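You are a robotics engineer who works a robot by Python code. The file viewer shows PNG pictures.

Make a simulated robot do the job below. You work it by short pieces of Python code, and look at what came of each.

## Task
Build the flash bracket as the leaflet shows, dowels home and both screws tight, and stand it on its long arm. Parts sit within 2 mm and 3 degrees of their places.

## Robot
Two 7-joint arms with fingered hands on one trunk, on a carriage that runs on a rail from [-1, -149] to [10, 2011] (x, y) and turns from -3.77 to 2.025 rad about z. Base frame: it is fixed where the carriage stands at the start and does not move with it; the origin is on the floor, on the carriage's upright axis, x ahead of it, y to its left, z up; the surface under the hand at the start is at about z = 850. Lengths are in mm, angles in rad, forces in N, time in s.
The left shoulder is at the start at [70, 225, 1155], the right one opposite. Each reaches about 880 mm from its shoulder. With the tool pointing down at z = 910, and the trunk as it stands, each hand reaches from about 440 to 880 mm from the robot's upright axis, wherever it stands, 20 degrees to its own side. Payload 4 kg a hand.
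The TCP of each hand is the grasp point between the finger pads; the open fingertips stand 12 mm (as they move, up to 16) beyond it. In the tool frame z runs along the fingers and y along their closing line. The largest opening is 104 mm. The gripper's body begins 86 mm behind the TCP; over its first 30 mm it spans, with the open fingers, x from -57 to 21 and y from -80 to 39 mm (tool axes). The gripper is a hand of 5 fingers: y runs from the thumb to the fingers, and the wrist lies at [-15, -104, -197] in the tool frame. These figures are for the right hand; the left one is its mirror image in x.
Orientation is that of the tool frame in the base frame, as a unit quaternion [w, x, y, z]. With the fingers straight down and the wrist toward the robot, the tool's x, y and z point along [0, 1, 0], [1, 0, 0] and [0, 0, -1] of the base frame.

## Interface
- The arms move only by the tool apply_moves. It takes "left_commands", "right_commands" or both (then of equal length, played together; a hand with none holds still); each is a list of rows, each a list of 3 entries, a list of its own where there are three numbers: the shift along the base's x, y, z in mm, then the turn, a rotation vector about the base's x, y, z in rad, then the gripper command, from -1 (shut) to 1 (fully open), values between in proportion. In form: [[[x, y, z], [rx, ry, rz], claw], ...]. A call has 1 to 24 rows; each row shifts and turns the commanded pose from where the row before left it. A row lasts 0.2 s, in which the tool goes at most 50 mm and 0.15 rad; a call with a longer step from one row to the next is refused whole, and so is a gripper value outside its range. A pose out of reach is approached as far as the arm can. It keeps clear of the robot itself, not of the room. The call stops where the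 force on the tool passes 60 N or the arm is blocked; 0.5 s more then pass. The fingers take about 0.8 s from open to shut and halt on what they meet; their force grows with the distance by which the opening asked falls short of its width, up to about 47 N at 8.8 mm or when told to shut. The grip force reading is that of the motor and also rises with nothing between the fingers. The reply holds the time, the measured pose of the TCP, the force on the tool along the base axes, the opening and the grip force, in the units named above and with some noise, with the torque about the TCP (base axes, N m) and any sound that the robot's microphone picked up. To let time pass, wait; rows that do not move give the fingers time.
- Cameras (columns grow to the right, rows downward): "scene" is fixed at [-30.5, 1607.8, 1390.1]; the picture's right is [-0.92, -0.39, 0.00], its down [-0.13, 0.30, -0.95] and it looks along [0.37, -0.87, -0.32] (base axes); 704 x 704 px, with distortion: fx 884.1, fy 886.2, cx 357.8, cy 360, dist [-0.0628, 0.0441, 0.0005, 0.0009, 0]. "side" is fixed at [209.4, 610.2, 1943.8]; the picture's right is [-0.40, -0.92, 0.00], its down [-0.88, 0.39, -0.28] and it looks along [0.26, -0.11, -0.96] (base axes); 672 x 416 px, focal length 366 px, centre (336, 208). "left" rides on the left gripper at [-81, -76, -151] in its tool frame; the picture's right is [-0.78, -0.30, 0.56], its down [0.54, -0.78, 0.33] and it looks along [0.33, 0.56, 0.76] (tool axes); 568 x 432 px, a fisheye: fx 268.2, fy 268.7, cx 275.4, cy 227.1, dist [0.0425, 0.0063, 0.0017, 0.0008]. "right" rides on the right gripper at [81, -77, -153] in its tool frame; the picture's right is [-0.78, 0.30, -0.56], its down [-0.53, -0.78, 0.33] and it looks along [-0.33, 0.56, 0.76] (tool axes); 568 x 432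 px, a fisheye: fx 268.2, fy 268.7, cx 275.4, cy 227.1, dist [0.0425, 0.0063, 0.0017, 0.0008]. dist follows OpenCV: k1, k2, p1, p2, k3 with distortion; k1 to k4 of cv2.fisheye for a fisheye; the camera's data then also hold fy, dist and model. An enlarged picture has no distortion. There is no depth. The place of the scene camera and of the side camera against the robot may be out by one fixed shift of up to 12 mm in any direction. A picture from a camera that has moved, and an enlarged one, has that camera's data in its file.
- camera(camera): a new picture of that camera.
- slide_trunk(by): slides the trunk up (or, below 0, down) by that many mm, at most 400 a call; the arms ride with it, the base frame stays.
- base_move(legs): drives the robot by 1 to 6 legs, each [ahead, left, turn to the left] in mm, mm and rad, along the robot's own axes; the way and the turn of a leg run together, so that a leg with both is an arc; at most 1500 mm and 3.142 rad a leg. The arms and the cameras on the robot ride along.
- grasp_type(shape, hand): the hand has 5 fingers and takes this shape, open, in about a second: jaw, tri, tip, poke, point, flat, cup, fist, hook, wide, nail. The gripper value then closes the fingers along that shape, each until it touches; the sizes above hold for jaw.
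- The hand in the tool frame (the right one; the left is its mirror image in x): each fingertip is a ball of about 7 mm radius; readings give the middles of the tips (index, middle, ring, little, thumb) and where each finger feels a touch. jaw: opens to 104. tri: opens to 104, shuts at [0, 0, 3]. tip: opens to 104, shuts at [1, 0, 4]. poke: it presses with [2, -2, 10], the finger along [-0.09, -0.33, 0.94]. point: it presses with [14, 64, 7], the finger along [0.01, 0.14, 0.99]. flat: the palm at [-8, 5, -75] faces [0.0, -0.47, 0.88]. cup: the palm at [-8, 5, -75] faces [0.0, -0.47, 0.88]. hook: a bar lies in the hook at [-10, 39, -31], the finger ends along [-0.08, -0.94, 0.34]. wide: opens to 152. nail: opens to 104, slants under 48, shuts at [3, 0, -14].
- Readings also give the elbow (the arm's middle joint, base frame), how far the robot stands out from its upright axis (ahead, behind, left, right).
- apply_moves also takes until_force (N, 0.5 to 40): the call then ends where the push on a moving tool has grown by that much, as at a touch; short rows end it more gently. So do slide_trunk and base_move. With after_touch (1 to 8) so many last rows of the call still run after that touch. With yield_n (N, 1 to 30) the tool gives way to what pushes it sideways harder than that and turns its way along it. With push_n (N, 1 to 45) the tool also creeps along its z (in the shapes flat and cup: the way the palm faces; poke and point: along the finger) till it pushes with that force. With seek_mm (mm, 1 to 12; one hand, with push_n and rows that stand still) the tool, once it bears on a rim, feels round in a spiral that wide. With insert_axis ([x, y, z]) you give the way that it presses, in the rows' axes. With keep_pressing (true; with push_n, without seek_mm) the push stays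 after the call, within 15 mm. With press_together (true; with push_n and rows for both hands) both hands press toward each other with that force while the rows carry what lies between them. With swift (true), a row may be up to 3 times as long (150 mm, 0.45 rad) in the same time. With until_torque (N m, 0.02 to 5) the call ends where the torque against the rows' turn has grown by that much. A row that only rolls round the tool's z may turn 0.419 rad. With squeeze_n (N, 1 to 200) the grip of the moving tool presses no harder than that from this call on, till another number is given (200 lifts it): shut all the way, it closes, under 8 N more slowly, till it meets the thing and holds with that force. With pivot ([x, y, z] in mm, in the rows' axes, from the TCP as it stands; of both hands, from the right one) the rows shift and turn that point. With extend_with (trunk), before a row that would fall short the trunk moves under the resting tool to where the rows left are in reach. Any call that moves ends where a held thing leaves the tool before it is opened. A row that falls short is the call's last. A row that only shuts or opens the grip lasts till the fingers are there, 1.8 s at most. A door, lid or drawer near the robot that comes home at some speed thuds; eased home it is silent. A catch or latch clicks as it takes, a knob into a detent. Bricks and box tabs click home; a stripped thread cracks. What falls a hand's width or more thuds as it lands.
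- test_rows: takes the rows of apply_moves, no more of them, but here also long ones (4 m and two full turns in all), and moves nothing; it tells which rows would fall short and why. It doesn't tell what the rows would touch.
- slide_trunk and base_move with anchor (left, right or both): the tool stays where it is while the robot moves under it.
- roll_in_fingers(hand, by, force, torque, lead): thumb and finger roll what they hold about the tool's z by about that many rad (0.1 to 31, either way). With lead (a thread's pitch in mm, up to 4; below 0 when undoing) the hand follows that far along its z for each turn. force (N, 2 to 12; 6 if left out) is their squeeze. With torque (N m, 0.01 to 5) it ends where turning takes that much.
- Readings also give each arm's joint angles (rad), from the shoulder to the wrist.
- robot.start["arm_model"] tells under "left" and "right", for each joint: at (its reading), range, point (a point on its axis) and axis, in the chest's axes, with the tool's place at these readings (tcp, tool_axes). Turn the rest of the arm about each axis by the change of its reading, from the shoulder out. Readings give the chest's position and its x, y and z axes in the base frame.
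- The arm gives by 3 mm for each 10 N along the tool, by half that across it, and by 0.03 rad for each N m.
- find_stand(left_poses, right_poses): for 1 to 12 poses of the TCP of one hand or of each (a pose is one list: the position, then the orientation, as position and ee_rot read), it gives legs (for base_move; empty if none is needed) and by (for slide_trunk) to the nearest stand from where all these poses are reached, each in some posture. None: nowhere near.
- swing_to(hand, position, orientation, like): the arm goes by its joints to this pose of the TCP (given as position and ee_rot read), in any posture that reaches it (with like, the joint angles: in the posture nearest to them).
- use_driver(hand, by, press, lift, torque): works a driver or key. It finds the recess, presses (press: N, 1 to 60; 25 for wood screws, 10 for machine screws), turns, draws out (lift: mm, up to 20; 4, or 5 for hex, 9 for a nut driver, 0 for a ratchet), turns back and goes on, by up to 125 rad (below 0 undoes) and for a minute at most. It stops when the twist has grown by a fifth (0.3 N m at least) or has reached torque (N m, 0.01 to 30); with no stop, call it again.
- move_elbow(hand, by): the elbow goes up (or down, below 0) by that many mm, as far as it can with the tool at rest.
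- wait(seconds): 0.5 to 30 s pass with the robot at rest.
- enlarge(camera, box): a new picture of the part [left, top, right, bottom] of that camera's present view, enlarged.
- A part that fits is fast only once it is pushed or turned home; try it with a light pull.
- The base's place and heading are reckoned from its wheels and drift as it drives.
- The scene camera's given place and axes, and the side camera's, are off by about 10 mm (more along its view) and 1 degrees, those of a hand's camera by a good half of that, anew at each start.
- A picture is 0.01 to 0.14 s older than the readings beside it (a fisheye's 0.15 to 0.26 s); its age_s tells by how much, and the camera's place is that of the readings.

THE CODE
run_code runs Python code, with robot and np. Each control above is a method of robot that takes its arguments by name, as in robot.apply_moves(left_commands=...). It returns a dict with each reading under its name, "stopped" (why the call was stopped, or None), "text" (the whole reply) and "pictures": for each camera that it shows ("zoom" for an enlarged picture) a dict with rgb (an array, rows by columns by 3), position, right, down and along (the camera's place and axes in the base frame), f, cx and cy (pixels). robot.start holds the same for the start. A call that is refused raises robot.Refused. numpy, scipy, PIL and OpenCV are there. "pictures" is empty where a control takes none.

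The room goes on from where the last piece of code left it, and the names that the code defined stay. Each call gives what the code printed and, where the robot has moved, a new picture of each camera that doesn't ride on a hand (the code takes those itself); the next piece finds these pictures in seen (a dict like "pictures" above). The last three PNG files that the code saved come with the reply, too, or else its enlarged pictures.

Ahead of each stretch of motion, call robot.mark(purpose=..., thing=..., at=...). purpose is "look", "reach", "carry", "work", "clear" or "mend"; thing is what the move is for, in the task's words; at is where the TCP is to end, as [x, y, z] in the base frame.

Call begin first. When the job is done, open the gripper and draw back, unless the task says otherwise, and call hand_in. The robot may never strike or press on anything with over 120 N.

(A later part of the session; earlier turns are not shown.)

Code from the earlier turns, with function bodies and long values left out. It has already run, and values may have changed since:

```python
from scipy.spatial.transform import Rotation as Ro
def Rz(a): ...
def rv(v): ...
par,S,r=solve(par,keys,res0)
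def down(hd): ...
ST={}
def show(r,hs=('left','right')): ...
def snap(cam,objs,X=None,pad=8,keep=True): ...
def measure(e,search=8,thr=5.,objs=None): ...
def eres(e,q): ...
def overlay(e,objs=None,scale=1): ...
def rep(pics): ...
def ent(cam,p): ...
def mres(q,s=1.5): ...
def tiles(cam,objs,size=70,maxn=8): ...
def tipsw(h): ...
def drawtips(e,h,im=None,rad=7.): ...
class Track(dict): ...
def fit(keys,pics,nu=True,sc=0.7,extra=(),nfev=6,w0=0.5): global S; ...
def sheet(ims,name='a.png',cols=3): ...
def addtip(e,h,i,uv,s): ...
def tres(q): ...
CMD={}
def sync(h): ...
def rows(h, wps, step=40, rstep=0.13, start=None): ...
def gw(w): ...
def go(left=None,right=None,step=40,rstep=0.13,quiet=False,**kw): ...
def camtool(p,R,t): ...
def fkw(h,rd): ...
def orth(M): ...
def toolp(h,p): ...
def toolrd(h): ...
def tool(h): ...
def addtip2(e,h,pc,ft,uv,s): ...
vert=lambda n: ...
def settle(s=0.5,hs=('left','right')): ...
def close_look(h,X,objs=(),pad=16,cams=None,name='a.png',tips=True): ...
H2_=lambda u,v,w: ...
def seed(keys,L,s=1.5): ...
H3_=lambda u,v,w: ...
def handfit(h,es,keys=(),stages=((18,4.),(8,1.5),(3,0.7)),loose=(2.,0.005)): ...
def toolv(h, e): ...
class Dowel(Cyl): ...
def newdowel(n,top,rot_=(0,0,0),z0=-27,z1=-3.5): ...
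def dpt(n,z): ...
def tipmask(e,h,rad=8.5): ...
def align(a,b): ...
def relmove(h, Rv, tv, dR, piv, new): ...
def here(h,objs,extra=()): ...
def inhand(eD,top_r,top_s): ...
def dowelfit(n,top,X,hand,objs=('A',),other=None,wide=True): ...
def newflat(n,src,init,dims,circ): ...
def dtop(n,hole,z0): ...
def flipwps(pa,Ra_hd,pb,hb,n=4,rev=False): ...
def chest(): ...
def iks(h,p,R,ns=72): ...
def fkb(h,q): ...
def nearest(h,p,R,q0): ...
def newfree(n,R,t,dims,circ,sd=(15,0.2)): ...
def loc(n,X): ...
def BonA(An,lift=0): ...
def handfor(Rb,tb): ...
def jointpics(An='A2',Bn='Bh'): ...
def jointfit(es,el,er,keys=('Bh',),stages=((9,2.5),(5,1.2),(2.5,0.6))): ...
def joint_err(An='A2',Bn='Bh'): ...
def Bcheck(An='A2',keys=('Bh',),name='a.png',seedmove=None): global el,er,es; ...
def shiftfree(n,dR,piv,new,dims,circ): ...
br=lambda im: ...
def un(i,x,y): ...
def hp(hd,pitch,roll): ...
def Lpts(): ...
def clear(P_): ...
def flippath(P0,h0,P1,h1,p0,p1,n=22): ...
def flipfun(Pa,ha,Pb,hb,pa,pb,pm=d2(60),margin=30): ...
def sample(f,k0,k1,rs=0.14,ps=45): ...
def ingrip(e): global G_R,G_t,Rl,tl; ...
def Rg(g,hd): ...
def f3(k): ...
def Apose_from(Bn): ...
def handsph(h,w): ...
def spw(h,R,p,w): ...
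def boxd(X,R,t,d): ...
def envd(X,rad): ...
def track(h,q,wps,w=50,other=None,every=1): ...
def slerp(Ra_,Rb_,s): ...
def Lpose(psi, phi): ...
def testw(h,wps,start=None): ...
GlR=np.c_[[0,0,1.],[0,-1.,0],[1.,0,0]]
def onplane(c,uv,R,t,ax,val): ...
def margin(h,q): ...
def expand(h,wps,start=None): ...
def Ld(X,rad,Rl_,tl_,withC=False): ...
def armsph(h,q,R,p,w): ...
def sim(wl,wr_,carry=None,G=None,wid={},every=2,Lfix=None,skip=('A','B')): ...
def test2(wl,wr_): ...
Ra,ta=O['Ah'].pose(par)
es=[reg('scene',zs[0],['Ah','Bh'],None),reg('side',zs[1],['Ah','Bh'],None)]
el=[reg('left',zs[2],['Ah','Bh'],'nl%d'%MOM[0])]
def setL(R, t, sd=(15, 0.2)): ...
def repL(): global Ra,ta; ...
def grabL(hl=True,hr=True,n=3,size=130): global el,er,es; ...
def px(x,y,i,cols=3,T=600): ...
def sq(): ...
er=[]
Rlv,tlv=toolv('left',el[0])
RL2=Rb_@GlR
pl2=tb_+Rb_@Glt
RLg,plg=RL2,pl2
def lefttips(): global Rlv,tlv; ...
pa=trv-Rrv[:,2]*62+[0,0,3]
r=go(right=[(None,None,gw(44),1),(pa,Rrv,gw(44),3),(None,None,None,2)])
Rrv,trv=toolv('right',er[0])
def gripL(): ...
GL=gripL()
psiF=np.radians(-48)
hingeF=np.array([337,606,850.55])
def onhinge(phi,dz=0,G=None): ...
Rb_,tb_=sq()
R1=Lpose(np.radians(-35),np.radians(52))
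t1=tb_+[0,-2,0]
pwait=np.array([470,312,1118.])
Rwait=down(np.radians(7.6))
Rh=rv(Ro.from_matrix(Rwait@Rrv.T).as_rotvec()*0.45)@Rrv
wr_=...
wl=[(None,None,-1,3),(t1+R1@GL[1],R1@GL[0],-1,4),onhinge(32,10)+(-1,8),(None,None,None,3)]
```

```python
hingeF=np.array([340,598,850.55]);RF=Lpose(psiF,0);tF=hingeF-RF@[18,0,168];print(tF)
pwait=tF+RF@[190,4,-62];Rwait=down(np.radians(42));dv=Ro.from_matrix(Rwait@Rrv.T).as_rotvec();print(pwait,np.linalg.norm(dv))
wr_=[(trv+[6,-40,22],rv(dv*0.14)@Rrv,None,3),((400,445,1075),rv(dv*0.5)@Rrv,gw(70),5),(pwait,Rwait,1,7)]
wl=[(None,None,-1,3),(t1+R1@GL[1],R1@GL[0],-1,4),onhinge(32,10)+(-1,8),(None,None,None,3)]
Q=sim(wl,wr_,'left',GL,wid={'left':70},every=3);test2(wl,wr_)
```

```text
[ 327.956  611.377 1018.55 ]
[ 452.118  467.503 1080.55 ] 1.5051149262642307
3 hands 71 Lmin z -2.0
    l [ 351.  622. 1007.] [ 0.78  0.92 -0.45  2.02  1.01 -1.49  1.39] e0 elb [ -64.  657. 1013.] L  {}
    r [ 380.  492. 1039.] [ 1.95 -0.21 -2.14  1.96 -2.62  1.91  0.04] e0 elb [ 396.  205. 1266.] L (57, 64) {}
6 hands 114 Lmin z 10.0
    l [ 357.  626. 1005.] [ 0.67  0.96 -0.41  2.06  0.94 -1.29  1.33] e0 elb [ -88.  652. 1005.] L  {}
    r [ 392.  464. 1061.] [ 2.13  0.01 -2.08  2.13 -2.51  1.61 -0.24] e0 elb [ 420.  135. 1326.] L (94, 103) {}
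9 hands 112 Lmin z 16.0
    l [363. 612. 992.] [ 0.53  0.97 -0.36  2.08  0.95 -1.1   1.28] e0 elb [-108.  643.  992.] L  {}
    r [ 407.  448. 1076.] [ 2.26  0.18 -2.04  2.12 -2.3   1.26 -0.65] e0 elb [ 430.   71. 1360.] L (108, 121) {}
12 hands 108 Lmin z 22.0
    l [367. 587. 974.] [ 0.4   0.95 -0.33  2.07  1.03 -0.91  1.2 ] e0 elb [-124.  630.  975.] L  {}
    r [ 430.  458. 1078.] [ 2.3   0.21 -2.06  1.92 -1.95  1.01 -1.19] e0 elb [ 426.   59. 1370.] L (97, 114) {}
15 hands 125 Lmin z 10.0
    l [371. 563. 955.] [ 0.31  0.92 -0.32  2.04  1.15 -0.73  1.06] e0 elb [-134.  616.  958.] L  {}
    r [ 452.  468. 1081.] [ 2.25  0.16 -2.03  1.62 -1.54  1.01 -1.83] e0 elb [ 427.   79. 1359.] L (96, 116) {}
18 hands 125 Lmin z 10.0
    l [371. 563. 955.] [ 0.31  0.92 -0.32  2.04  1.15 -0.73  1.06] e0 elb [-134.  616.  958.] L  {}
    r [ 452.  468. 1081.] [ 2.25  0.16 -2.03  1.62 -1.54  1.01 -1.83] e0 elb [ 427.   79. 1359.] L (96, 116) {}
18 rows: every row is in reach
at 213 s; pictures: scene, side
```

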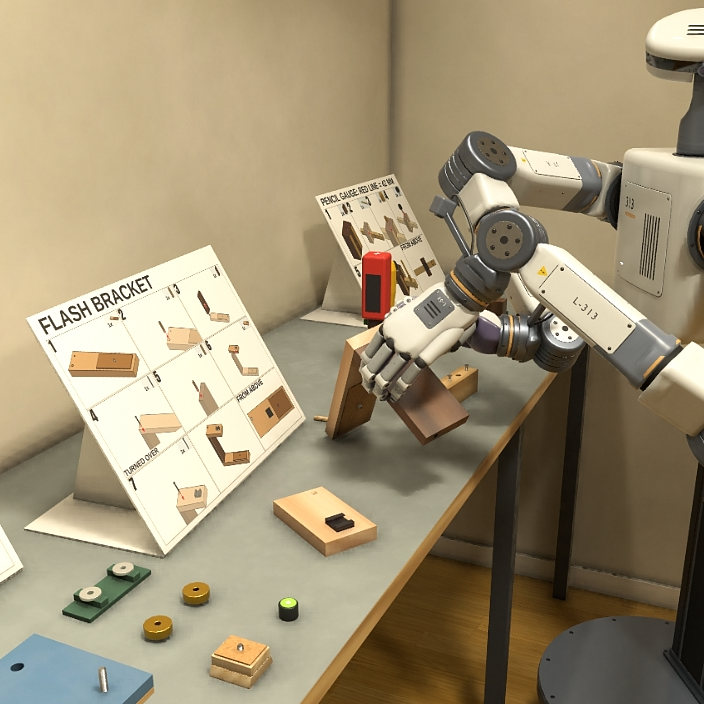

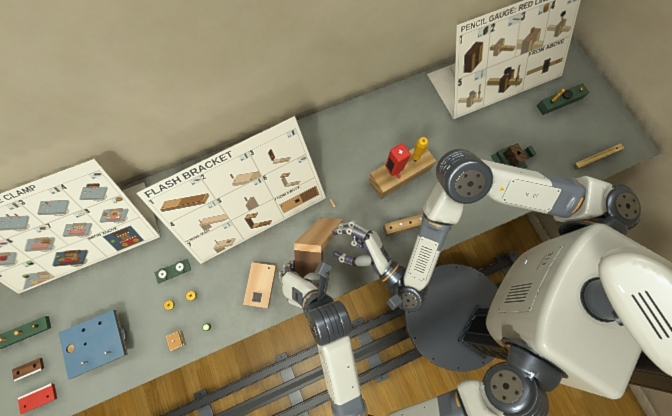

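```python
robot.mark(purpose='carry',thing='long arm with upright',at=[float(x) for x in onhinge(32,10)[0]])
r=go(left=wl,right=wr_,squeeze_n=42);print(r['left_fingertips'])
def follow(keys=('Bh','yawA'),hr=True,G=None,stages=((26,7.),(14,3.5),(6,2.),(2.5,0.6)),n=2,size=170):
    G=G or GL;R_,t_=tool('left');Rb_=R_@G[0].T;tb_=t_-Rb_@G[1];Rn=Rb_@Rz(par['yawA'][0]);setL(Rn,tb_+Rb_@[9,-18,18]-Rn@[9,-18,18]);grabL(hr=hr,n=n,size=size)
    jointfit(es,el,er,keys=keys,stages=stages);repL();lefttips();sheet([overlay(e) for e in es+el+er],'a.png',3)
follow()
```

```text
t 216.6 stopped: None
left [369.3 562.1 955.1] y [0.754 0.656 0.023] z [ 0.565 -0.63  -0.533] F [0.4, -0.1, 0.5] T [0.14, 0.18, 0.01] w 50.5 g 41.9 q [0.305, 0.92, -0.318, 2.042, 1.152, -0.742, 1.059] elb [-131.3, 617.3, 958.1]
right [ 454.   467.9 1078.7] y [0.739 0.674 0.001] z [-0.001  0.003 -1.   ] F [-0.3, -0.4, 1.4] T [-0.03, -0.03, 0.01] w 102.7 g 0.0 q [2.108, 0.22, -1.862, 1.625, -1.676, 1.159, -1.847] elb [453.6, 76.1, 1320.8]
left_mean force: [0.1, -0.18, -0.16] | left_touch: [[-6.7, 34.4, 3.4], [10.7, 34.4, 4.1], [27.0, 33.5, 0.3], [43.0, 31.5, -7.6], [0.1, -35.2, 2.4]] | right_mean force: [0.04, 0.31, 0.04] | left joints allow a turn about the tool's z of: [0.349, -2.269] | right joints allow a turn about the tool's z of: [1.571, -0.873] | stops so far: 1, the hardest at 65 N
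left off cmd [ 0.921 -0.89  -0.377] [ 0.007  0.003 -0.002]
right off cmd [ 2.011 -0.928  0.67 ] [ 0.002  0.001 -0.   ]
[[-6.0, 38.4, 4.5], [11.0, 37.8, 4.0], [26.8, 37.8, 0.2], [42.7, 33.8, -12.0], [-0.2, -39.2, 2.6]]
[('scene', 320, 0.2), ('side', 200, 0.81), ('left', 163, 0.26), ('left', 99, 0.1), ('right', 311, 0.11), ('right', 89, 0.14)]
yaw [1.823] gap [0.261] ta [ 392.173  539.43  1011.669] phi 35.14986509980806 psi -49.85916854786859 v_z 0.025352659854432226
 far [array([525.5, 430.1, 869.5]), array([472. , 385. , 871.2])] Bend [array([363.2, 622.3, 863.1]), array([309.7, 577.1, 864.9]), array([353.9, 633.7, 873.5]), array([300.4, 588.6, 875.2])]
left in L [ 6.969  0.429 63.112] rot vs plan [-0.533 -2.934  1.68 ]
[[ 10.771 -37.814  55.776]
 [ 11.145 -37.712  72.789]
 [  8.157 -38.146  88.757]
 [ -3.175 -34.514 105.372]
 [  9.949  39.594  63.918]]
[array([  9.7, -33.8,  55.2]), array([ 11.3, -34.3,  72.6]), array([  8.3, -33.9,  89.1]), array([  1.3, -32.3, 105.5]), array([ 9.7, 35.6, 64.1])]
sheet scale 0.8522727272727273
at 217 s; pictures: scene, side, a.png
```

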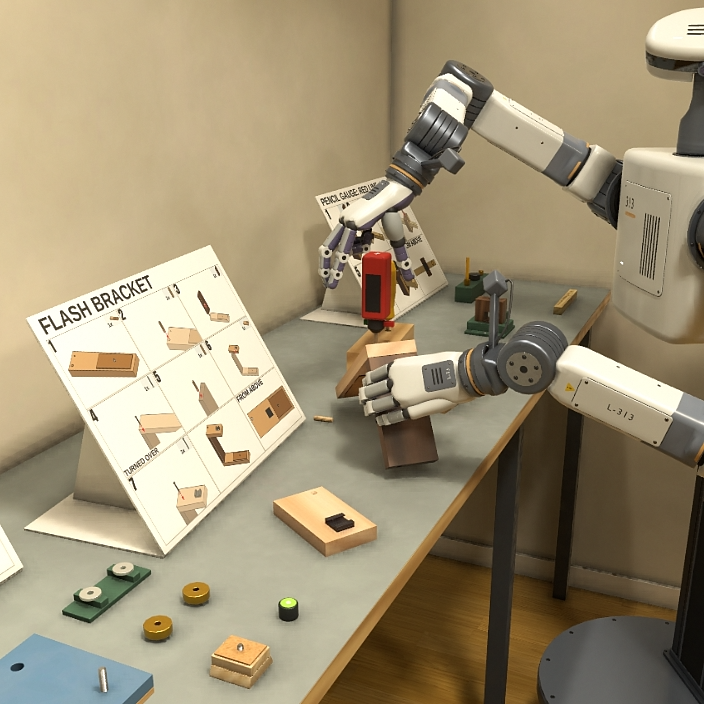

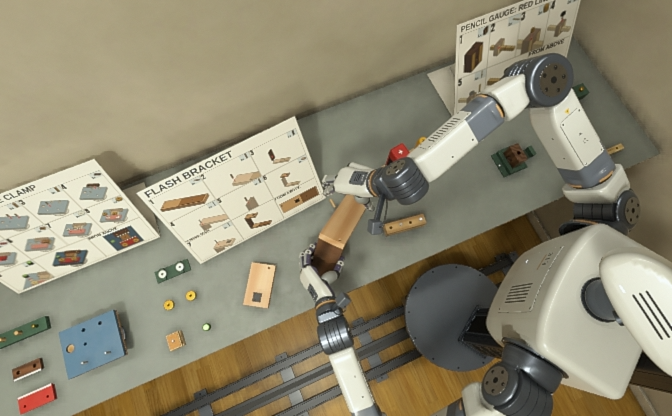

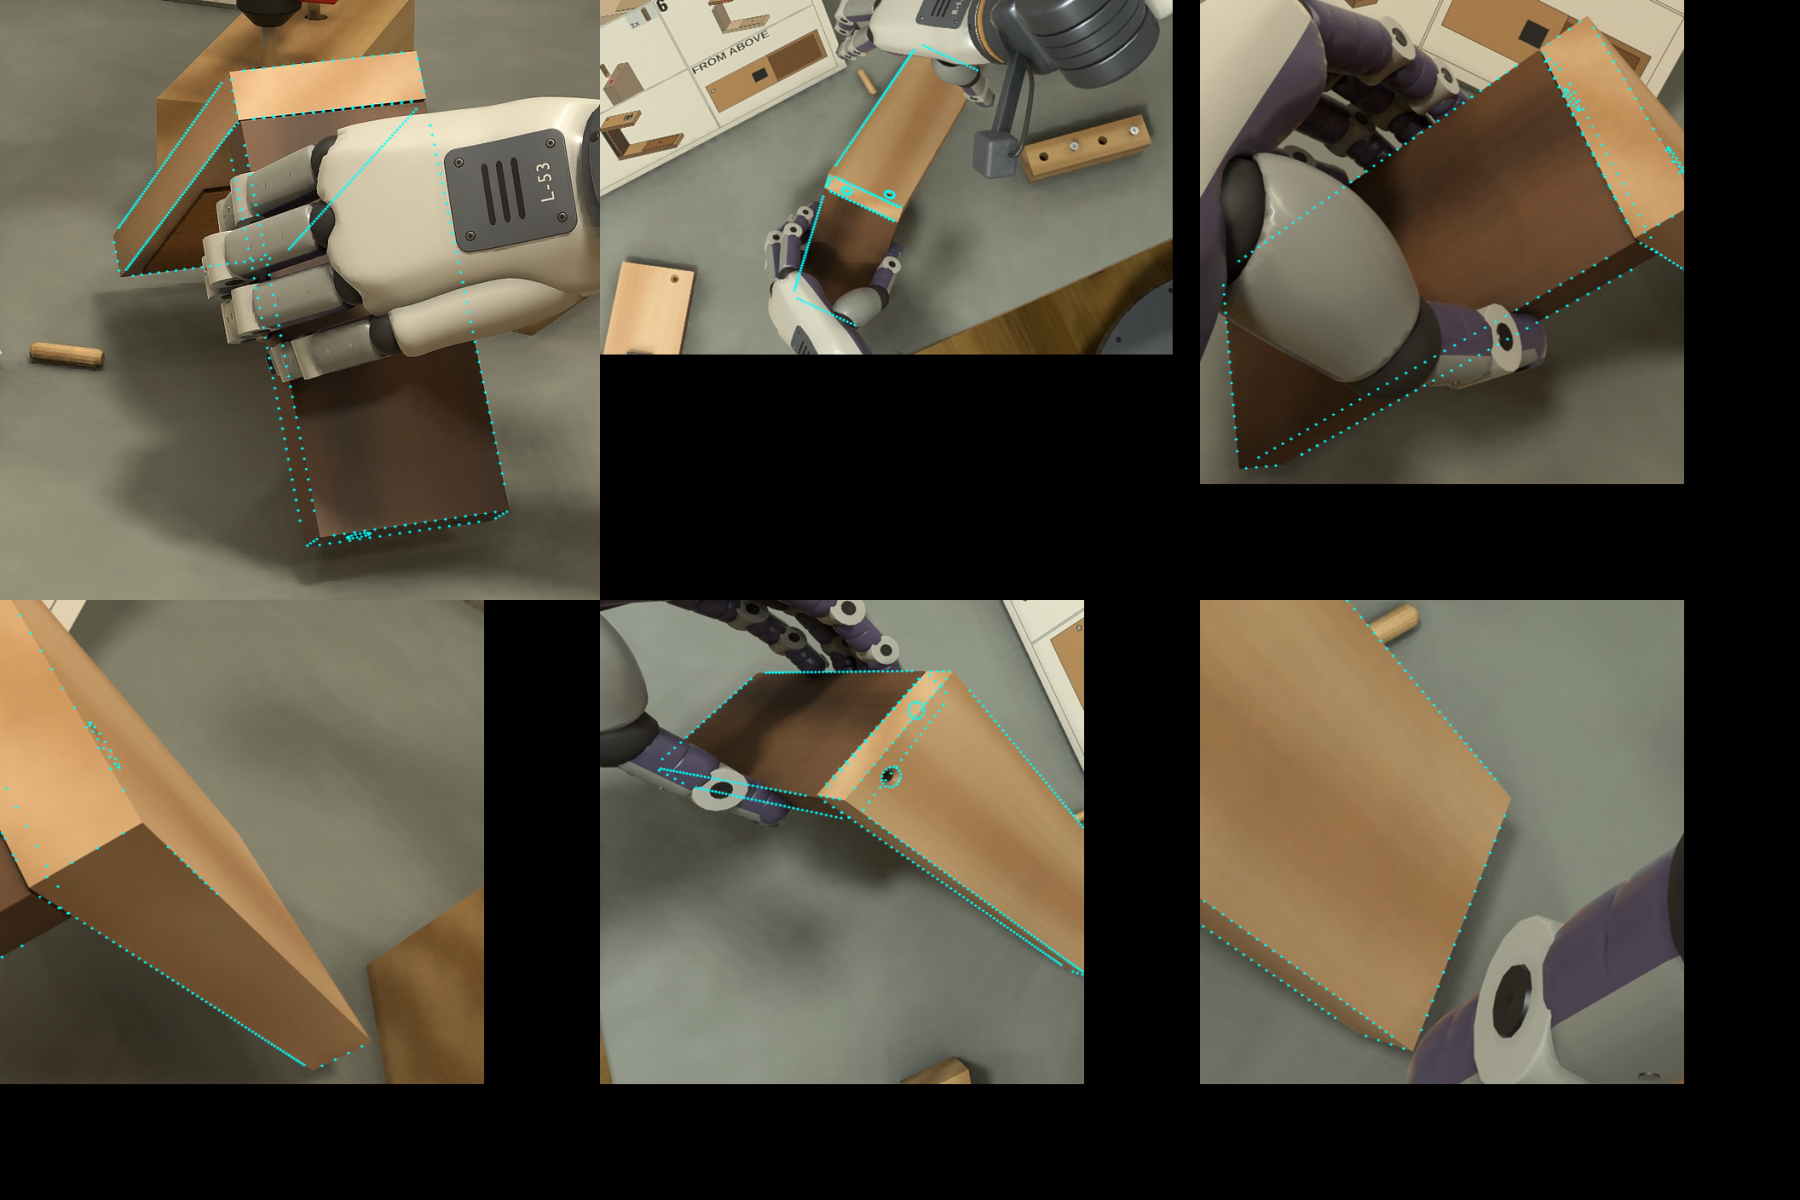

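```python
CMD['left']=(Rlv,tlv);GL=gripL()
wl=[onhinge(24,10)+(-1,3),onhinge(12,7)+(-1,3),onhinge(0,5)+(-1,3),(None,None,None,3)]
Q=sim(wl,None,'left',GL,wid={'left':70},every=3);test2(wl,None)
robot.mark(purpose='carry',thing='long arm with upright',at=[float(x) for x in onhinge(0,0)[0]])
r=go(left=wl);print(r['left_fingertips'])
follow()
```

```text
3 hands 151 Lmin z 10.0
    l [361. 573. 961.] [ 0.18  0.93 -0.24  1.99  1.41 -0.55  0.88] e0 elb [-156.  604.  953.] L  {}
6 hands 167 Lmin z 7.0
    l [347. 590. 962.] [ 0.05  0.83 -0.11  1.91  1.81 -0.52  0.51] e0 elb [-167.  575.  925.] L  {}
9 hands 188 Lmin z 5.0
    l [332. 606. 960.] [-0.01  0.65  0.05  1.81  2.06 -0.65  0.27] e0 elb [-155.  530.  883.] L  {}
12 hands 188 Lmin z 5.0
    l [332. 606. 960.] [-0.01  0.65  0.05  1.81  2.06 -0.65  0.27] e0 elb [-155.  530.  883.] L  {}
12 rows: every row is in reach
t 219.5 stopped: None
left [331.  607.6 960.2] y [0.738 0.674 0.025] z [ 0.672 -0.739  0.052] F [-0.3, 0.1, 0.3] T [0.15, 0.13, 0.01] w 50.2 g 41.9 q [-0.01, 0.654, 0.049, 1.803, 2.07, -0.654, 0.271] elb [-157.3, 533.9, 882.7]
left_mean force: [-0.07, -0.18, 0.27] | left_touch: [[-6.1, 35.1, 4.2], [11.3, 34.0, 3.9], [27.7, 33.9, 1.2], [43.5, 33.1, -8.0], [1.3, -35.6, 1.7]] | right_mean force: [-0.07, 0.26, 0.14] | left joints allow a turn about the tool's z of: [2.269, -3.142] | stops so far: 1, the hardest at 65 N
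left off cmd [-0.3    3.047 -0.472] [-0.003  0.001 -0.002]
[[-6.0, 38.4, 4.5], [11.0, 37.8, 4.0], [27.5, 37.5, -0.2], [42.6, 35.3, -13.6], [0.8, -38.8, 2.4]]
[('scene', 355, 0.18), ('side', 76, 0.75), ('left', 157, 0.29), ('left', 111, 0.06), ('right', 234, 0.13), ('right', 111, 0.09)]
yaw [1.86] gap [0.261] ta [ 326.882  614.912 1024.273] phi 0.5358572444232351 psi -50.05753585753337 v_z -0.0037094551479842216
 far [array([ 494.9,  468.9, 1004.3]), array([ 441.2,  424. , 1004.1])] Bend [array([364.7, 625.2, 856.2]), array([311.1, 580.2, 856. ]), array([353.2, 639. , 856.4]), array([299.5, 594. , 856.2])]
left in L [ 6.981  0.414 62.683] rot vs plan [-0.625 -3.576  1.175]
[[ 10.655 -37.897  55.641]
 [ 11.222 -37.646  72.647]
 [  8.061 -37.647  89.38 ]
 [ -4.347 -35.625 105.329]
 [  9.874  39.162  64.113]]
[array([ 10.4, -34.6,  55.6]), array([ 11.2, -33.9,  73. ]), array([  9.5, -34.1,  89.6]), array([  1.3, -33.5, 105.9]), array([ 9.2, 36. , 64.6])]
sheet scale 0.8522727272727273
at 220 s; pictures: scene, side, a.png
```

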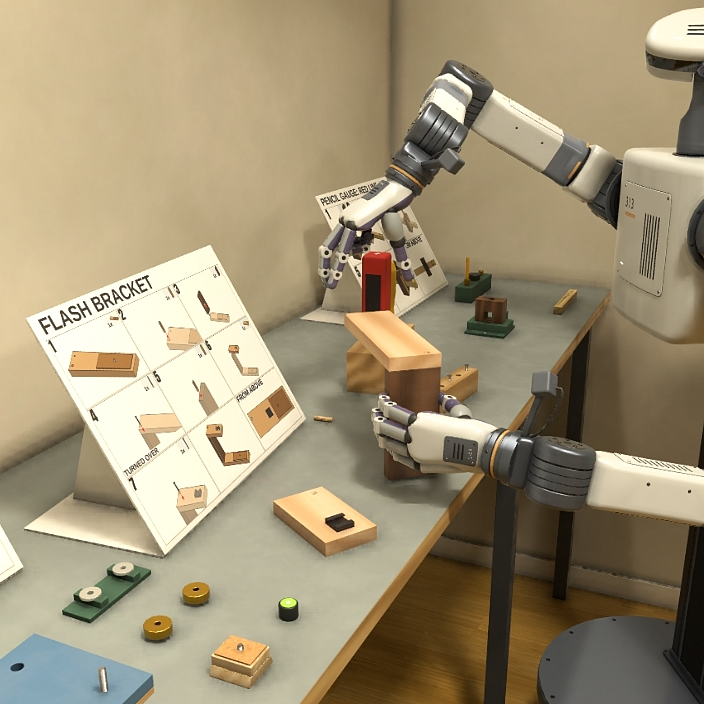

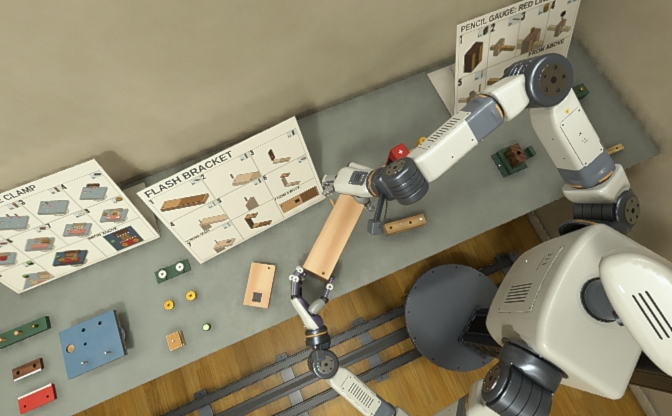

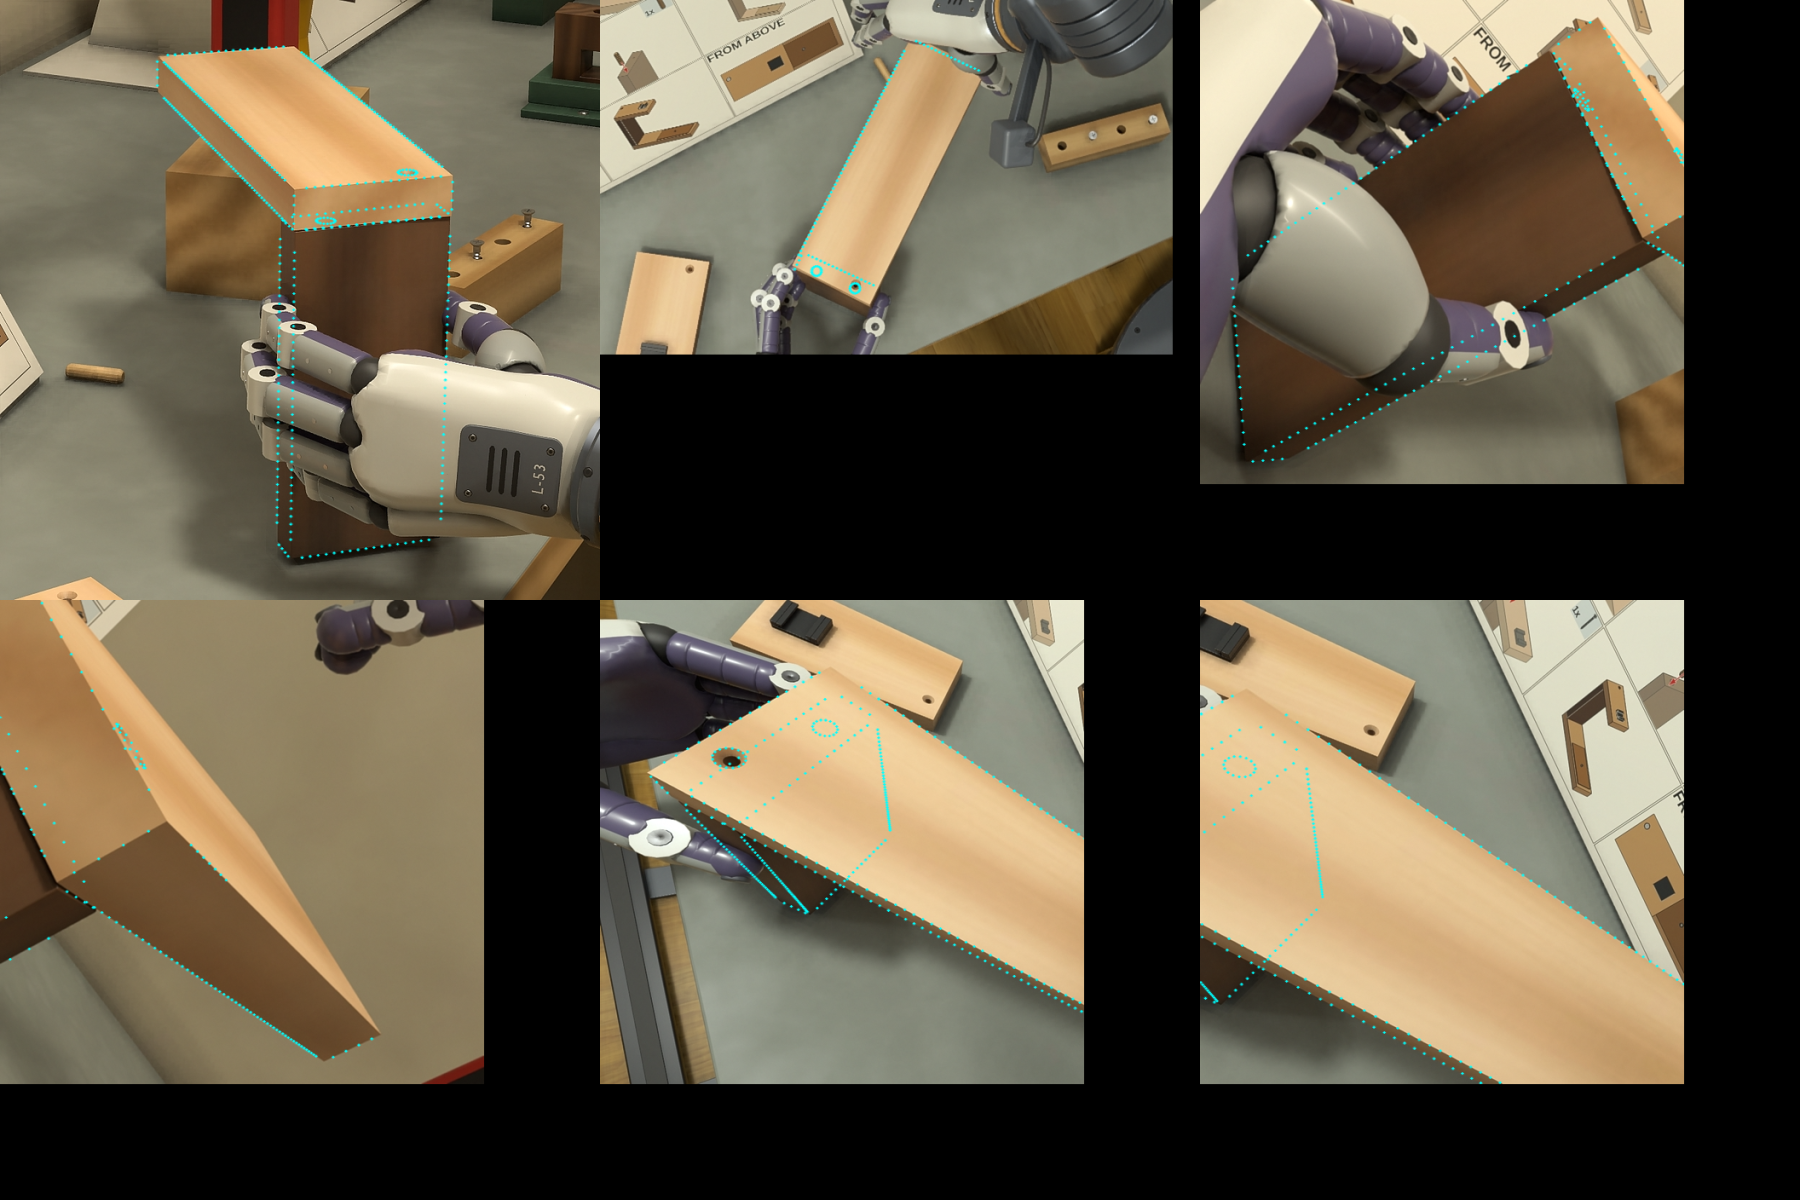

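```python
CMD['left']=(Rlv,tlv);GL=gripL();Rrv,trv=toolv('right',er[0]);CMD['right']=(Rrv,trv)
Rb_,tb_=sq();psiF=np.arctan2(Rb_[1,1],Rb_[0,1])+np.pi/2;hingeF=tb_+Rb_@[18,0,168];hingeF[2]=850.55;print(np.degrees(psiF),hingeF)
RF=Lpose(psiF,0);tF=hingeF-RF@[18,0,168];Rn=RF@Rz(par['yawA'][0]);tn=tF+RF@[9,-18,18]-Rn@[9,-18,18]
pst=tn+Rn@[192,-3,6];Rst=down(psiF+np.pi/2)
robot.mark(purpose='carry',thing='long arm with upright',at=[float(x) for x in onhinge(0,0)[0]])
wl=[onhinge(-0.1,0)+(-1,2),onhinge(-0.1,-3.5)+(-1,2),(None,None,None,4)]
wr_=[(pst+[0,0,32],Rst,1,3),(pst,Rst,1,2)]
test2(wl,wr_)
r=go(left=wl,right=wr_)
setL(Rn,tn);grabL(n=2,size=170);jointfit(es,el,er,keys=('Bh','yawA','gap'),stages=((14,3.5),(6,2.),(2.5,0.6)));repL();lefttips()
def righttips():
    global Rrv,trv
    Rrv,trv=toolv('right',er[0]);print('right in A',Ra.T@(trv-ta),(np.array(ST['right_fingertips'])[[0,1,4]]@Rrv.T+trv-ta)@Ra)
righttips();sheet([overlay(e) for e in es+el+er],'a.png',3)
```

```text
-48.197613951619296 [338.51  602.467 850.55 ]
8 rows: every row is in reach
t 221.9 stopped: None
left [330.1 609.5 954.5] y [0.739 0.673 0.034] z [ 0.67  -0.74   0.062] F [0.3, -0.4, 3.5] T [0.34, -0.04, -0.02] w 50.3 g 42.1 q [-0.012, 0.628, 0.058, 1.782, 2.082, -0.674, 0.234] elb [-151.1, 525.1, 875.8]
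right [ 452.5  468.5 1010.9] y [0.748 0.664 0.002] z [ 0.001  0.002 -1.   ] F [-0.9, 0.3, 0.6] T [0.0, 0.0, -0.04] w 102.7 g 0.1 q [2.03, 0.194, -1.951, 1.672, -1.805, 1.084, -1.714] elb [465.0, 89.3, 1296.9]
left_mean force: [0.52, 0.28, 3.41] | left_touch: [[-6.2, 34.5, 4.7], [11.2, 34.3, 3.9], [27.0, 33.6, -1.4], [41.7, 31.8, -8.0], [-0.7, -35.1, 2.2]] | right_mean force: [-0.23, 0.12, 0.1] | left joints allow a turn about the tool's z of: [2.094, -3.142] | right joints allow a turn about the tool's z of: [1.745, -0.873] | stops so far: 1, the hardest at 65 N
left off cmd [ 1.921 -1.709  2.306] [ 0.008 -0.011  0.001]
right off cmd [ 0.935 -2.512 -1.265] [ 0.002  0.001 -0.004]
[('scene', 356, 0.19), ('side', 64, 0.75), ('left', 137, 0.33), ('left', 143, 0.31), ('right', 206, 0.12), ('right', 124, 0.13)]
yaw [1.732] gap [0.12] ta [ 326.017  616.579 1019.747] phi -0.1156795839710876 psi -50.221733322898245 v_z -0.00029601705190187964
 far [array([ 493.7,  469.9, 1002.2]), array([ 439.9,  425.1, 1002.2])] Bend [array([364.7, 624.9, 851.8]), array([310.9, 580.1, 851.8]), array([353.2, 638.7, 851.8]), array([299.4, 594. , 851.7])]
left in L [ 6.877  0.51  63.829] rot vs plan [-0.819 -3.615  1.944]
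[[ 10.401 -37.717  56.275]
 [ 10.979 -37.695  73.283]
 [  7.722 -38.305  90.01 ]
 [ -2.662 -34.162 105.544]
 [ 10.845  39.956  64.436]]
[array([ 10.6, -33.8,  56.2]), array([ 10.9, -34.2,  73.6]), array([  6.7, -34. ,  89.7]), array([  1. , -32.6, 104.9]), array([ 9.6, 35.6, 64.2])]
right in A [192.961  -3.126   8.325] [[181.607 -60.884  11.057]
 [200.037 -63.103  12.169]
 [194.951  56.738  10.139]]
sheet scale 0.8522727272727273
at 222 s; pictures: scene, side, a.png
```

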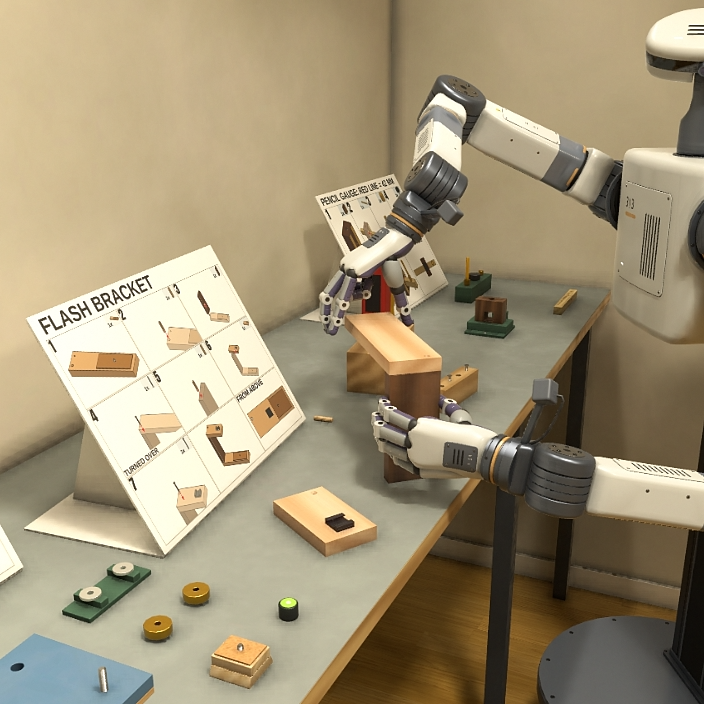

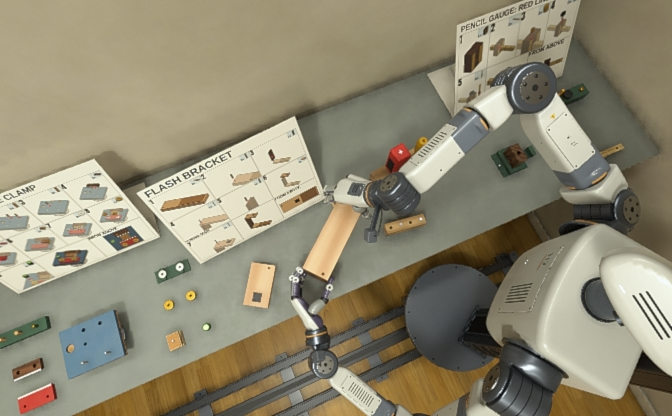

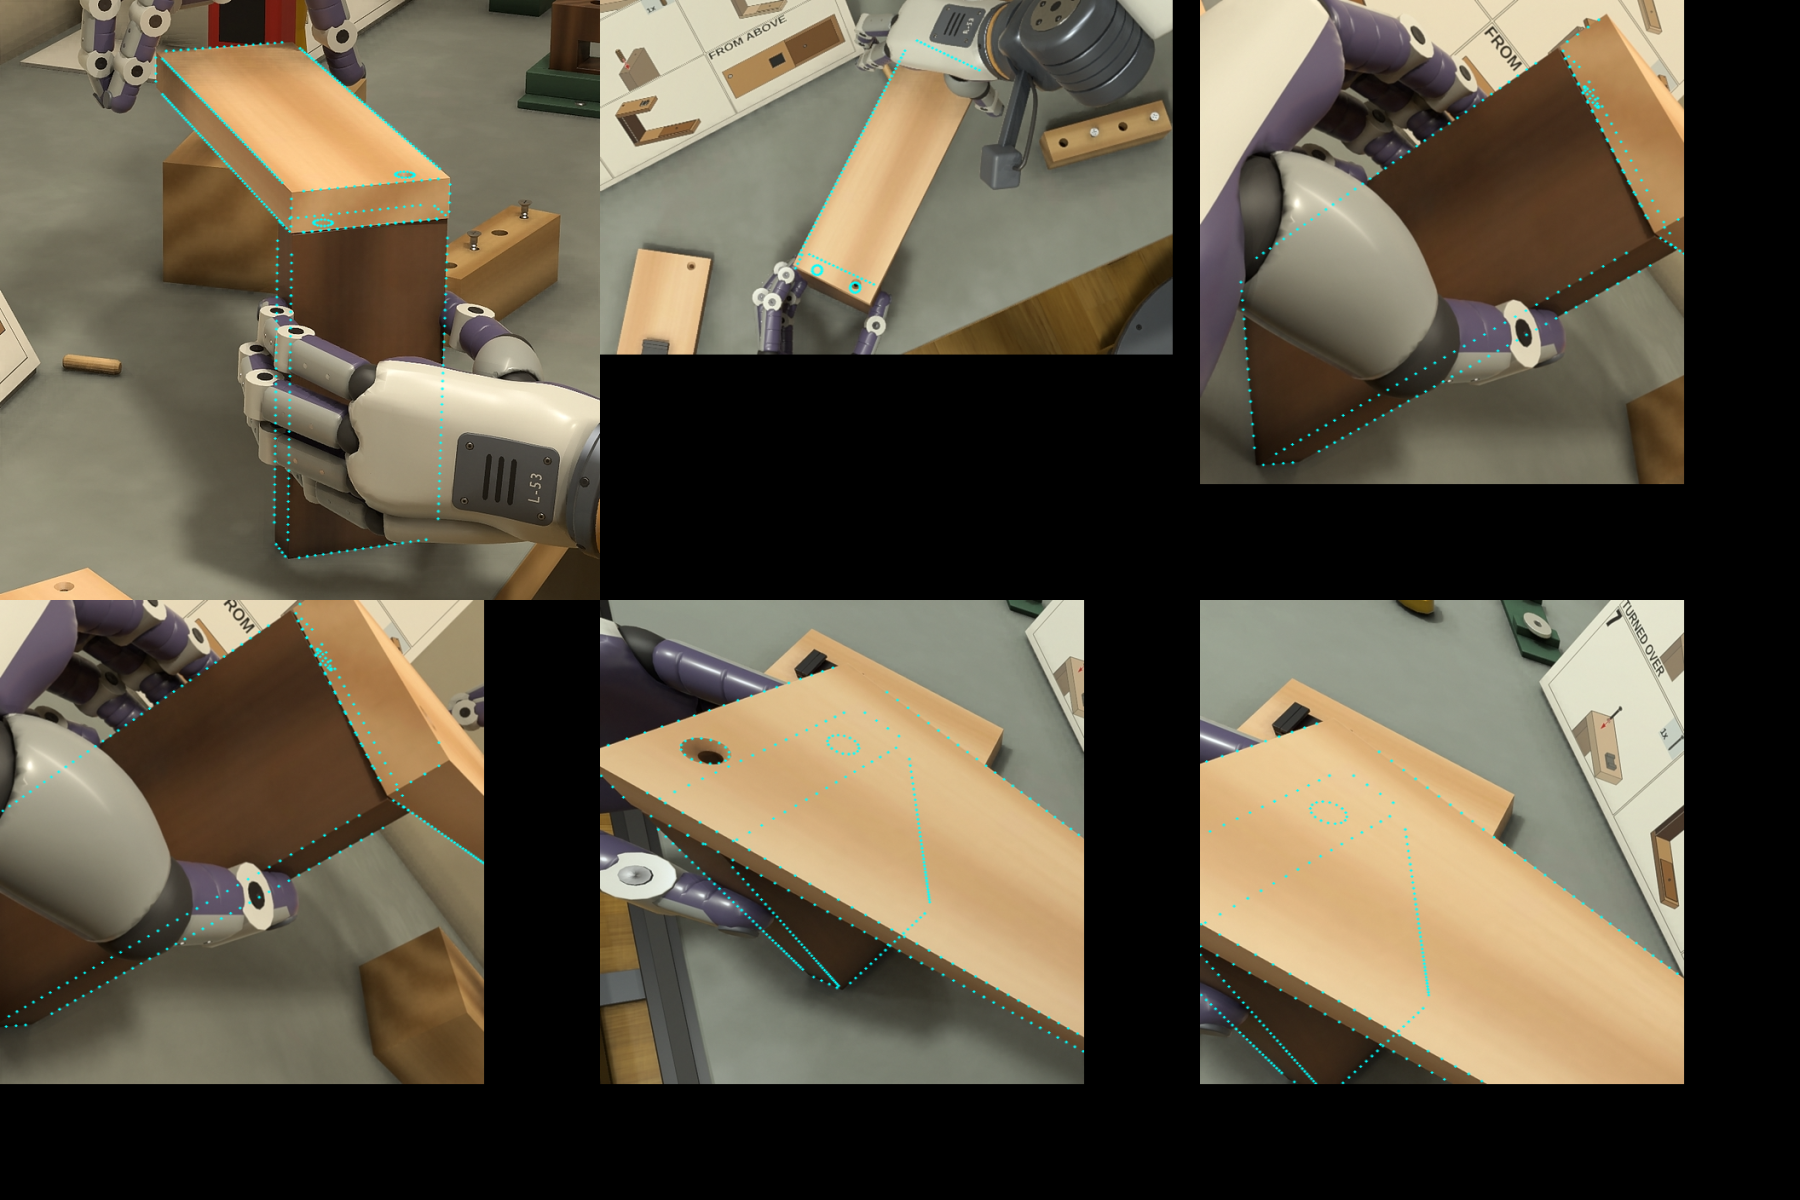

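```python
CMD['right']=(Rrv,trv);GL=gripL();vA=Ra[:,1].copy()
robot.mark(purpose='work',thing='long arm',at=[float(x) for x in trv-vA*22])
r=go(right=[(trv-vA*14,None,1,2),(trv-vA*22,None,1,3),(None,None,None,3)])
def remeas():
    setL(Ra,ta);grabL(n=2,size=170);jointfit(es,el,er,keys=('Bh','yawA','gap'),stages=((26,6.),(14,3.5),(6,2.),(2.5,0.6)));repL();righttips();sheet([overlay(e) for e in es+el+er],'a.png',3)
remeas()
```

```text
t 223.6 stopped: None
right [ 468.3  483.1 1010.7] y [0.748 0.664 0.002] z [ 0.001  0.002 -1.   ] F [-0.3, 0.1, 0.4] T [0.04, 0.02, 0.02] w 103.0 g 0.0 q [2.005, 0.173, -1.948, 1.585, -1.789, 1.07, -1.778] elb [464.0, 98.9, 1288.8]
left_mean force: [0.73, 0.69, 2.92] | left_touch: [[-6.1, 34.9, 2.9], [10.0, 34.2, 4.3], [27.5, 34.3, -1.0], [41.9, 32.1, -8.0], [-1.1, -35.4, 2.7]] | right_mean force: [-0.22, -0.42, 0.1] | right_touch: [-, -, -, -, [0.0, -48.3, -7.1]] | right joints allow a turn about the tool's z of: [1.571, -0.698] | stops so far: 1, the hardest at 65 N
right off cmd [ 0.094 -1.695 -0.393] [-0.003 -0.001 -0.002]
[('scene', 359, 0.15), ('side', 69, 0.43), ('left', 134, 0.36), ('left', 142, 0.33), ('right', 138, 0.1), ('right', 77, 0.08)]
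yaw [-1.664] gap [-0.061] ta [ 326.261  615.717 1019.856] phi -0.16211329709095915 psi -46.458318194518995 v_z 0.001228736191022857
 far [array([ 503.2,  480.3, 1002.4]), array([ 452.5,  432.1, 1002.5])] Bend [array([364.2, 626.3, 851.9]), array([313.5, 578.1, 852. ]), array([351.8, 639.3, 851.8]), array([301.1, 591.1, 851.9])]
right in A [192.222 -12.952   8.164] [[184.722 -71.338  10.859]
 [203.257 -72.33   11.983]
 [189.363  46.081  10.1  ]]
sheet scale 0.8522727272727273
at 224 s; pictures: scene, side, a.png
```

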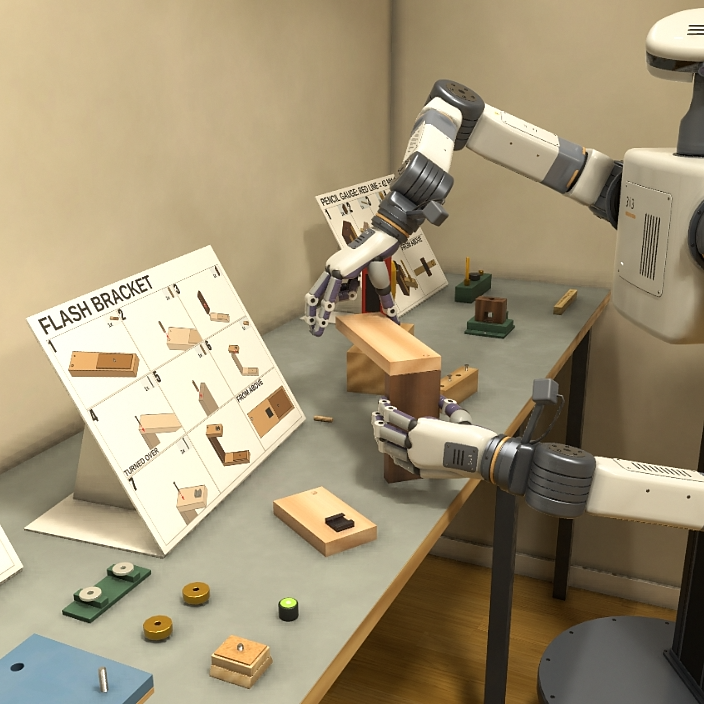

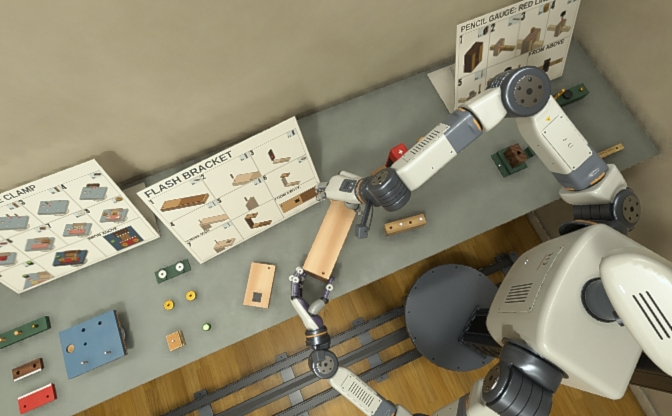

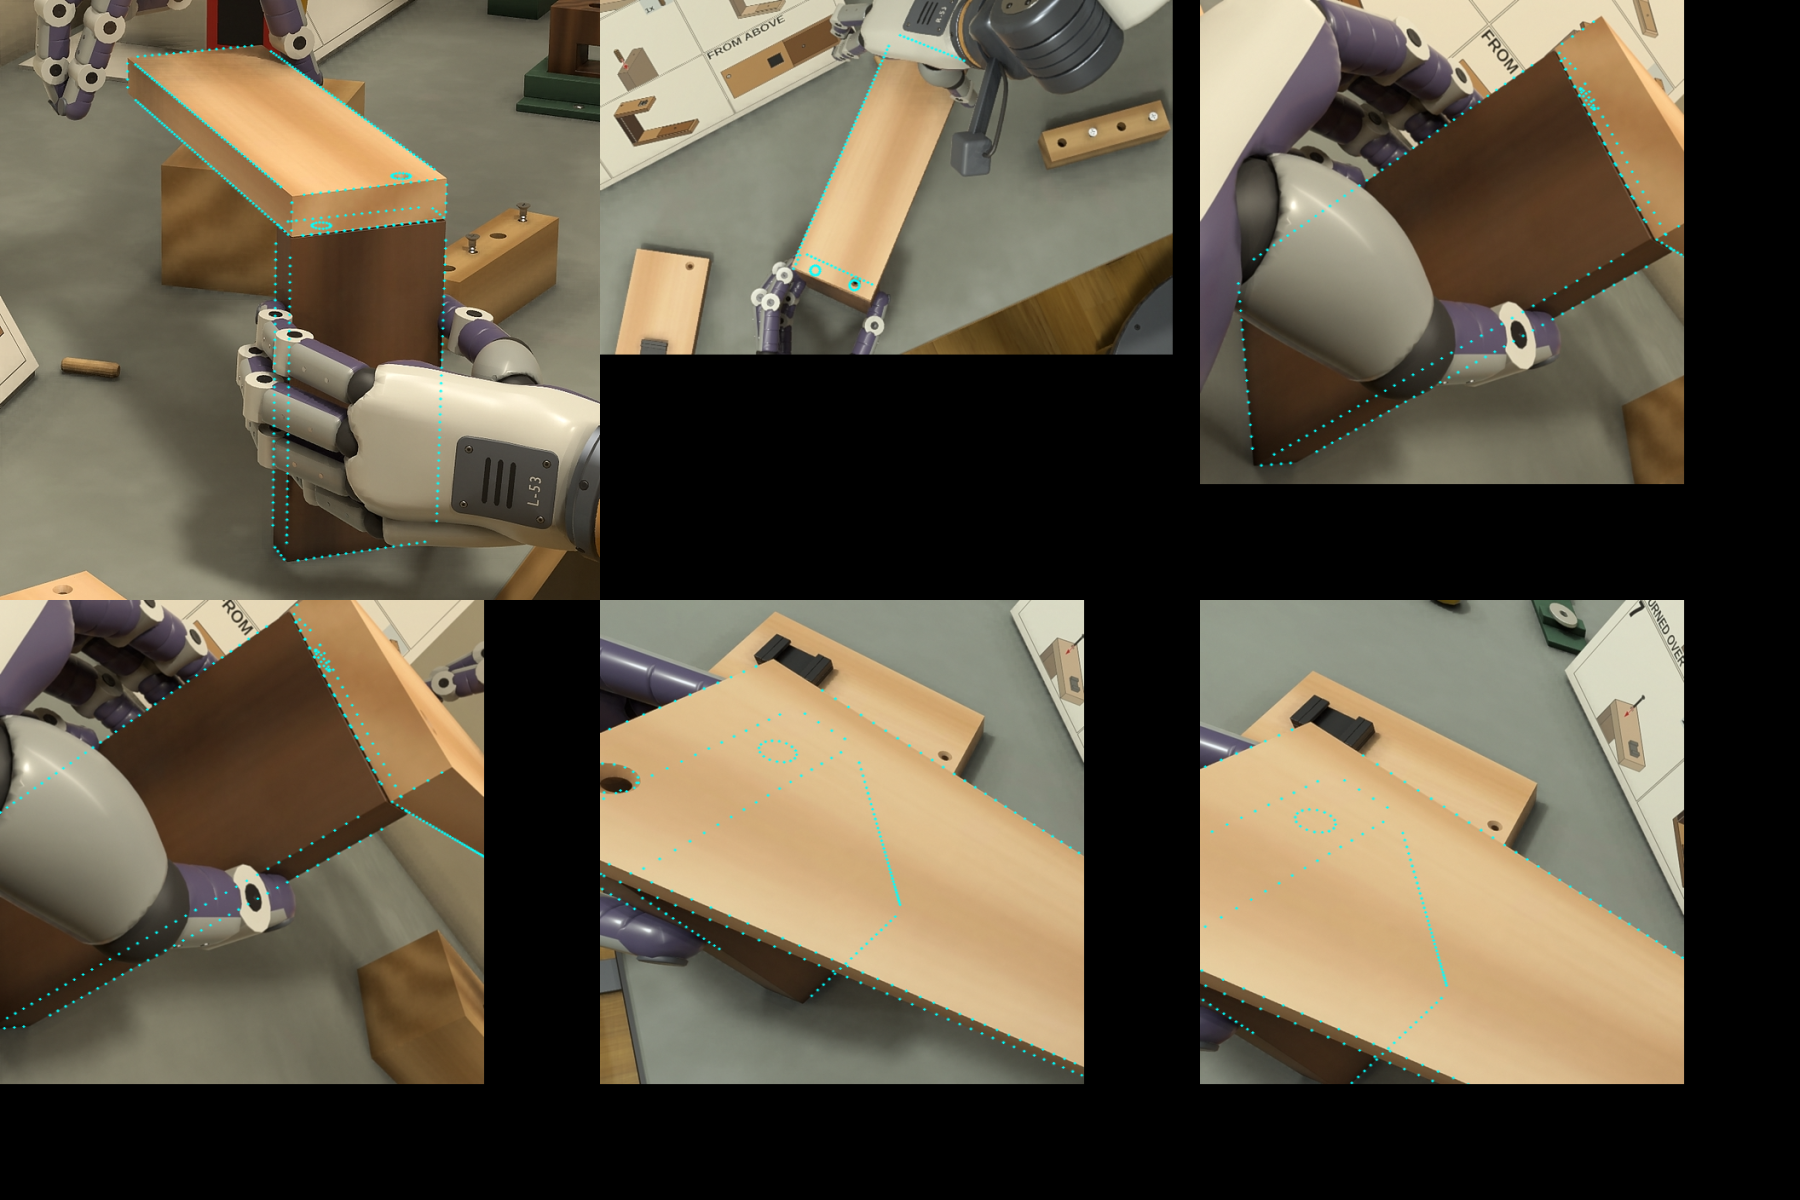

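```python
CMD['right']=(Rrv,trv);vA=Ra[:,1].copy();pc=trv+vA*18.0+[0,0,3]
robot.mark(purpose='mend',thing='long arm',at=[float(x) for x in pc])
r=go(right=[(pc,None,1,2),(pc,None,gw(84),1),(pc,None,-1,1),(None,None,None,2)],squeeze_n=3)
remeas()
```

```text
t 227.0 stopped: None
right [ 455.3  471.9 1014.5] y [0.748 0.664 0.002] z [ 0.001  0.002 -1.   ] F [0.5, 0.4, 0.2] T [0.01, 0.0, -0.01] w 66.8 g 3.2 q [2.028, 0.194, -1.944, 1.66, -1.798, 1.087, -1.73] elb [464.2, 90.9, 1294.8]
left_mean force: [-0.06, 0.3, 3.2] | left_touch: [[-5.8, 34.5, 3.9], [10.5, 34.2, 4.3], [26.8, 33.6, -1.0], [42.1, 31.8, -8.2], [-1.5, -35.4, 2.6]] | right_mean force: [0.16, 0.06, 0.04] | right_touch: [[8.9, 34.6, 4.1], [-9.6, 33.9, 3.6], -, -, [-0.4, -36.5, 3.2]] | right joints allow a turn about the tool's z of: [1.745, -0.873] | stops so far: 1, the hardest at 65 N
right off cmd [-0.15  -3.219 -0.015] [-0.002 -0.003 -0.001]
[('scene', 351, 0.14), ('side', 66, 0.45), ('left', 134, 0.26), ('left', 141, 0.25), ('right', 208, 0.17), ('right', 106, 0.13)]
yaw [-0.881] gap [-0.027] ta [ 325.827  616.063 1019.849] phi -0.23304960681488282 psi -47.91947791689935 v_z -0.0004615280087248319
 far [array([ 499.3,  476.2, 1002.8]), array([ 447.3,  429.3, 1002.7])] Bend [array([364.4, 625.7, 851.9]), array([312.4, 578.8, 851.9]), array([352.3, 639.1, 851.9]), array([300.4, 592.2, 851.8])]
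right in A [192.739  -0.099   5.142] [[184.392 -40.766  10.017]
 [202.292 -39.838   9.25 ]
 [192.519  41.696   8.205]]
sheet scale 0.8522727272727273
at 227 s; pictures: scene, side, a.png
```

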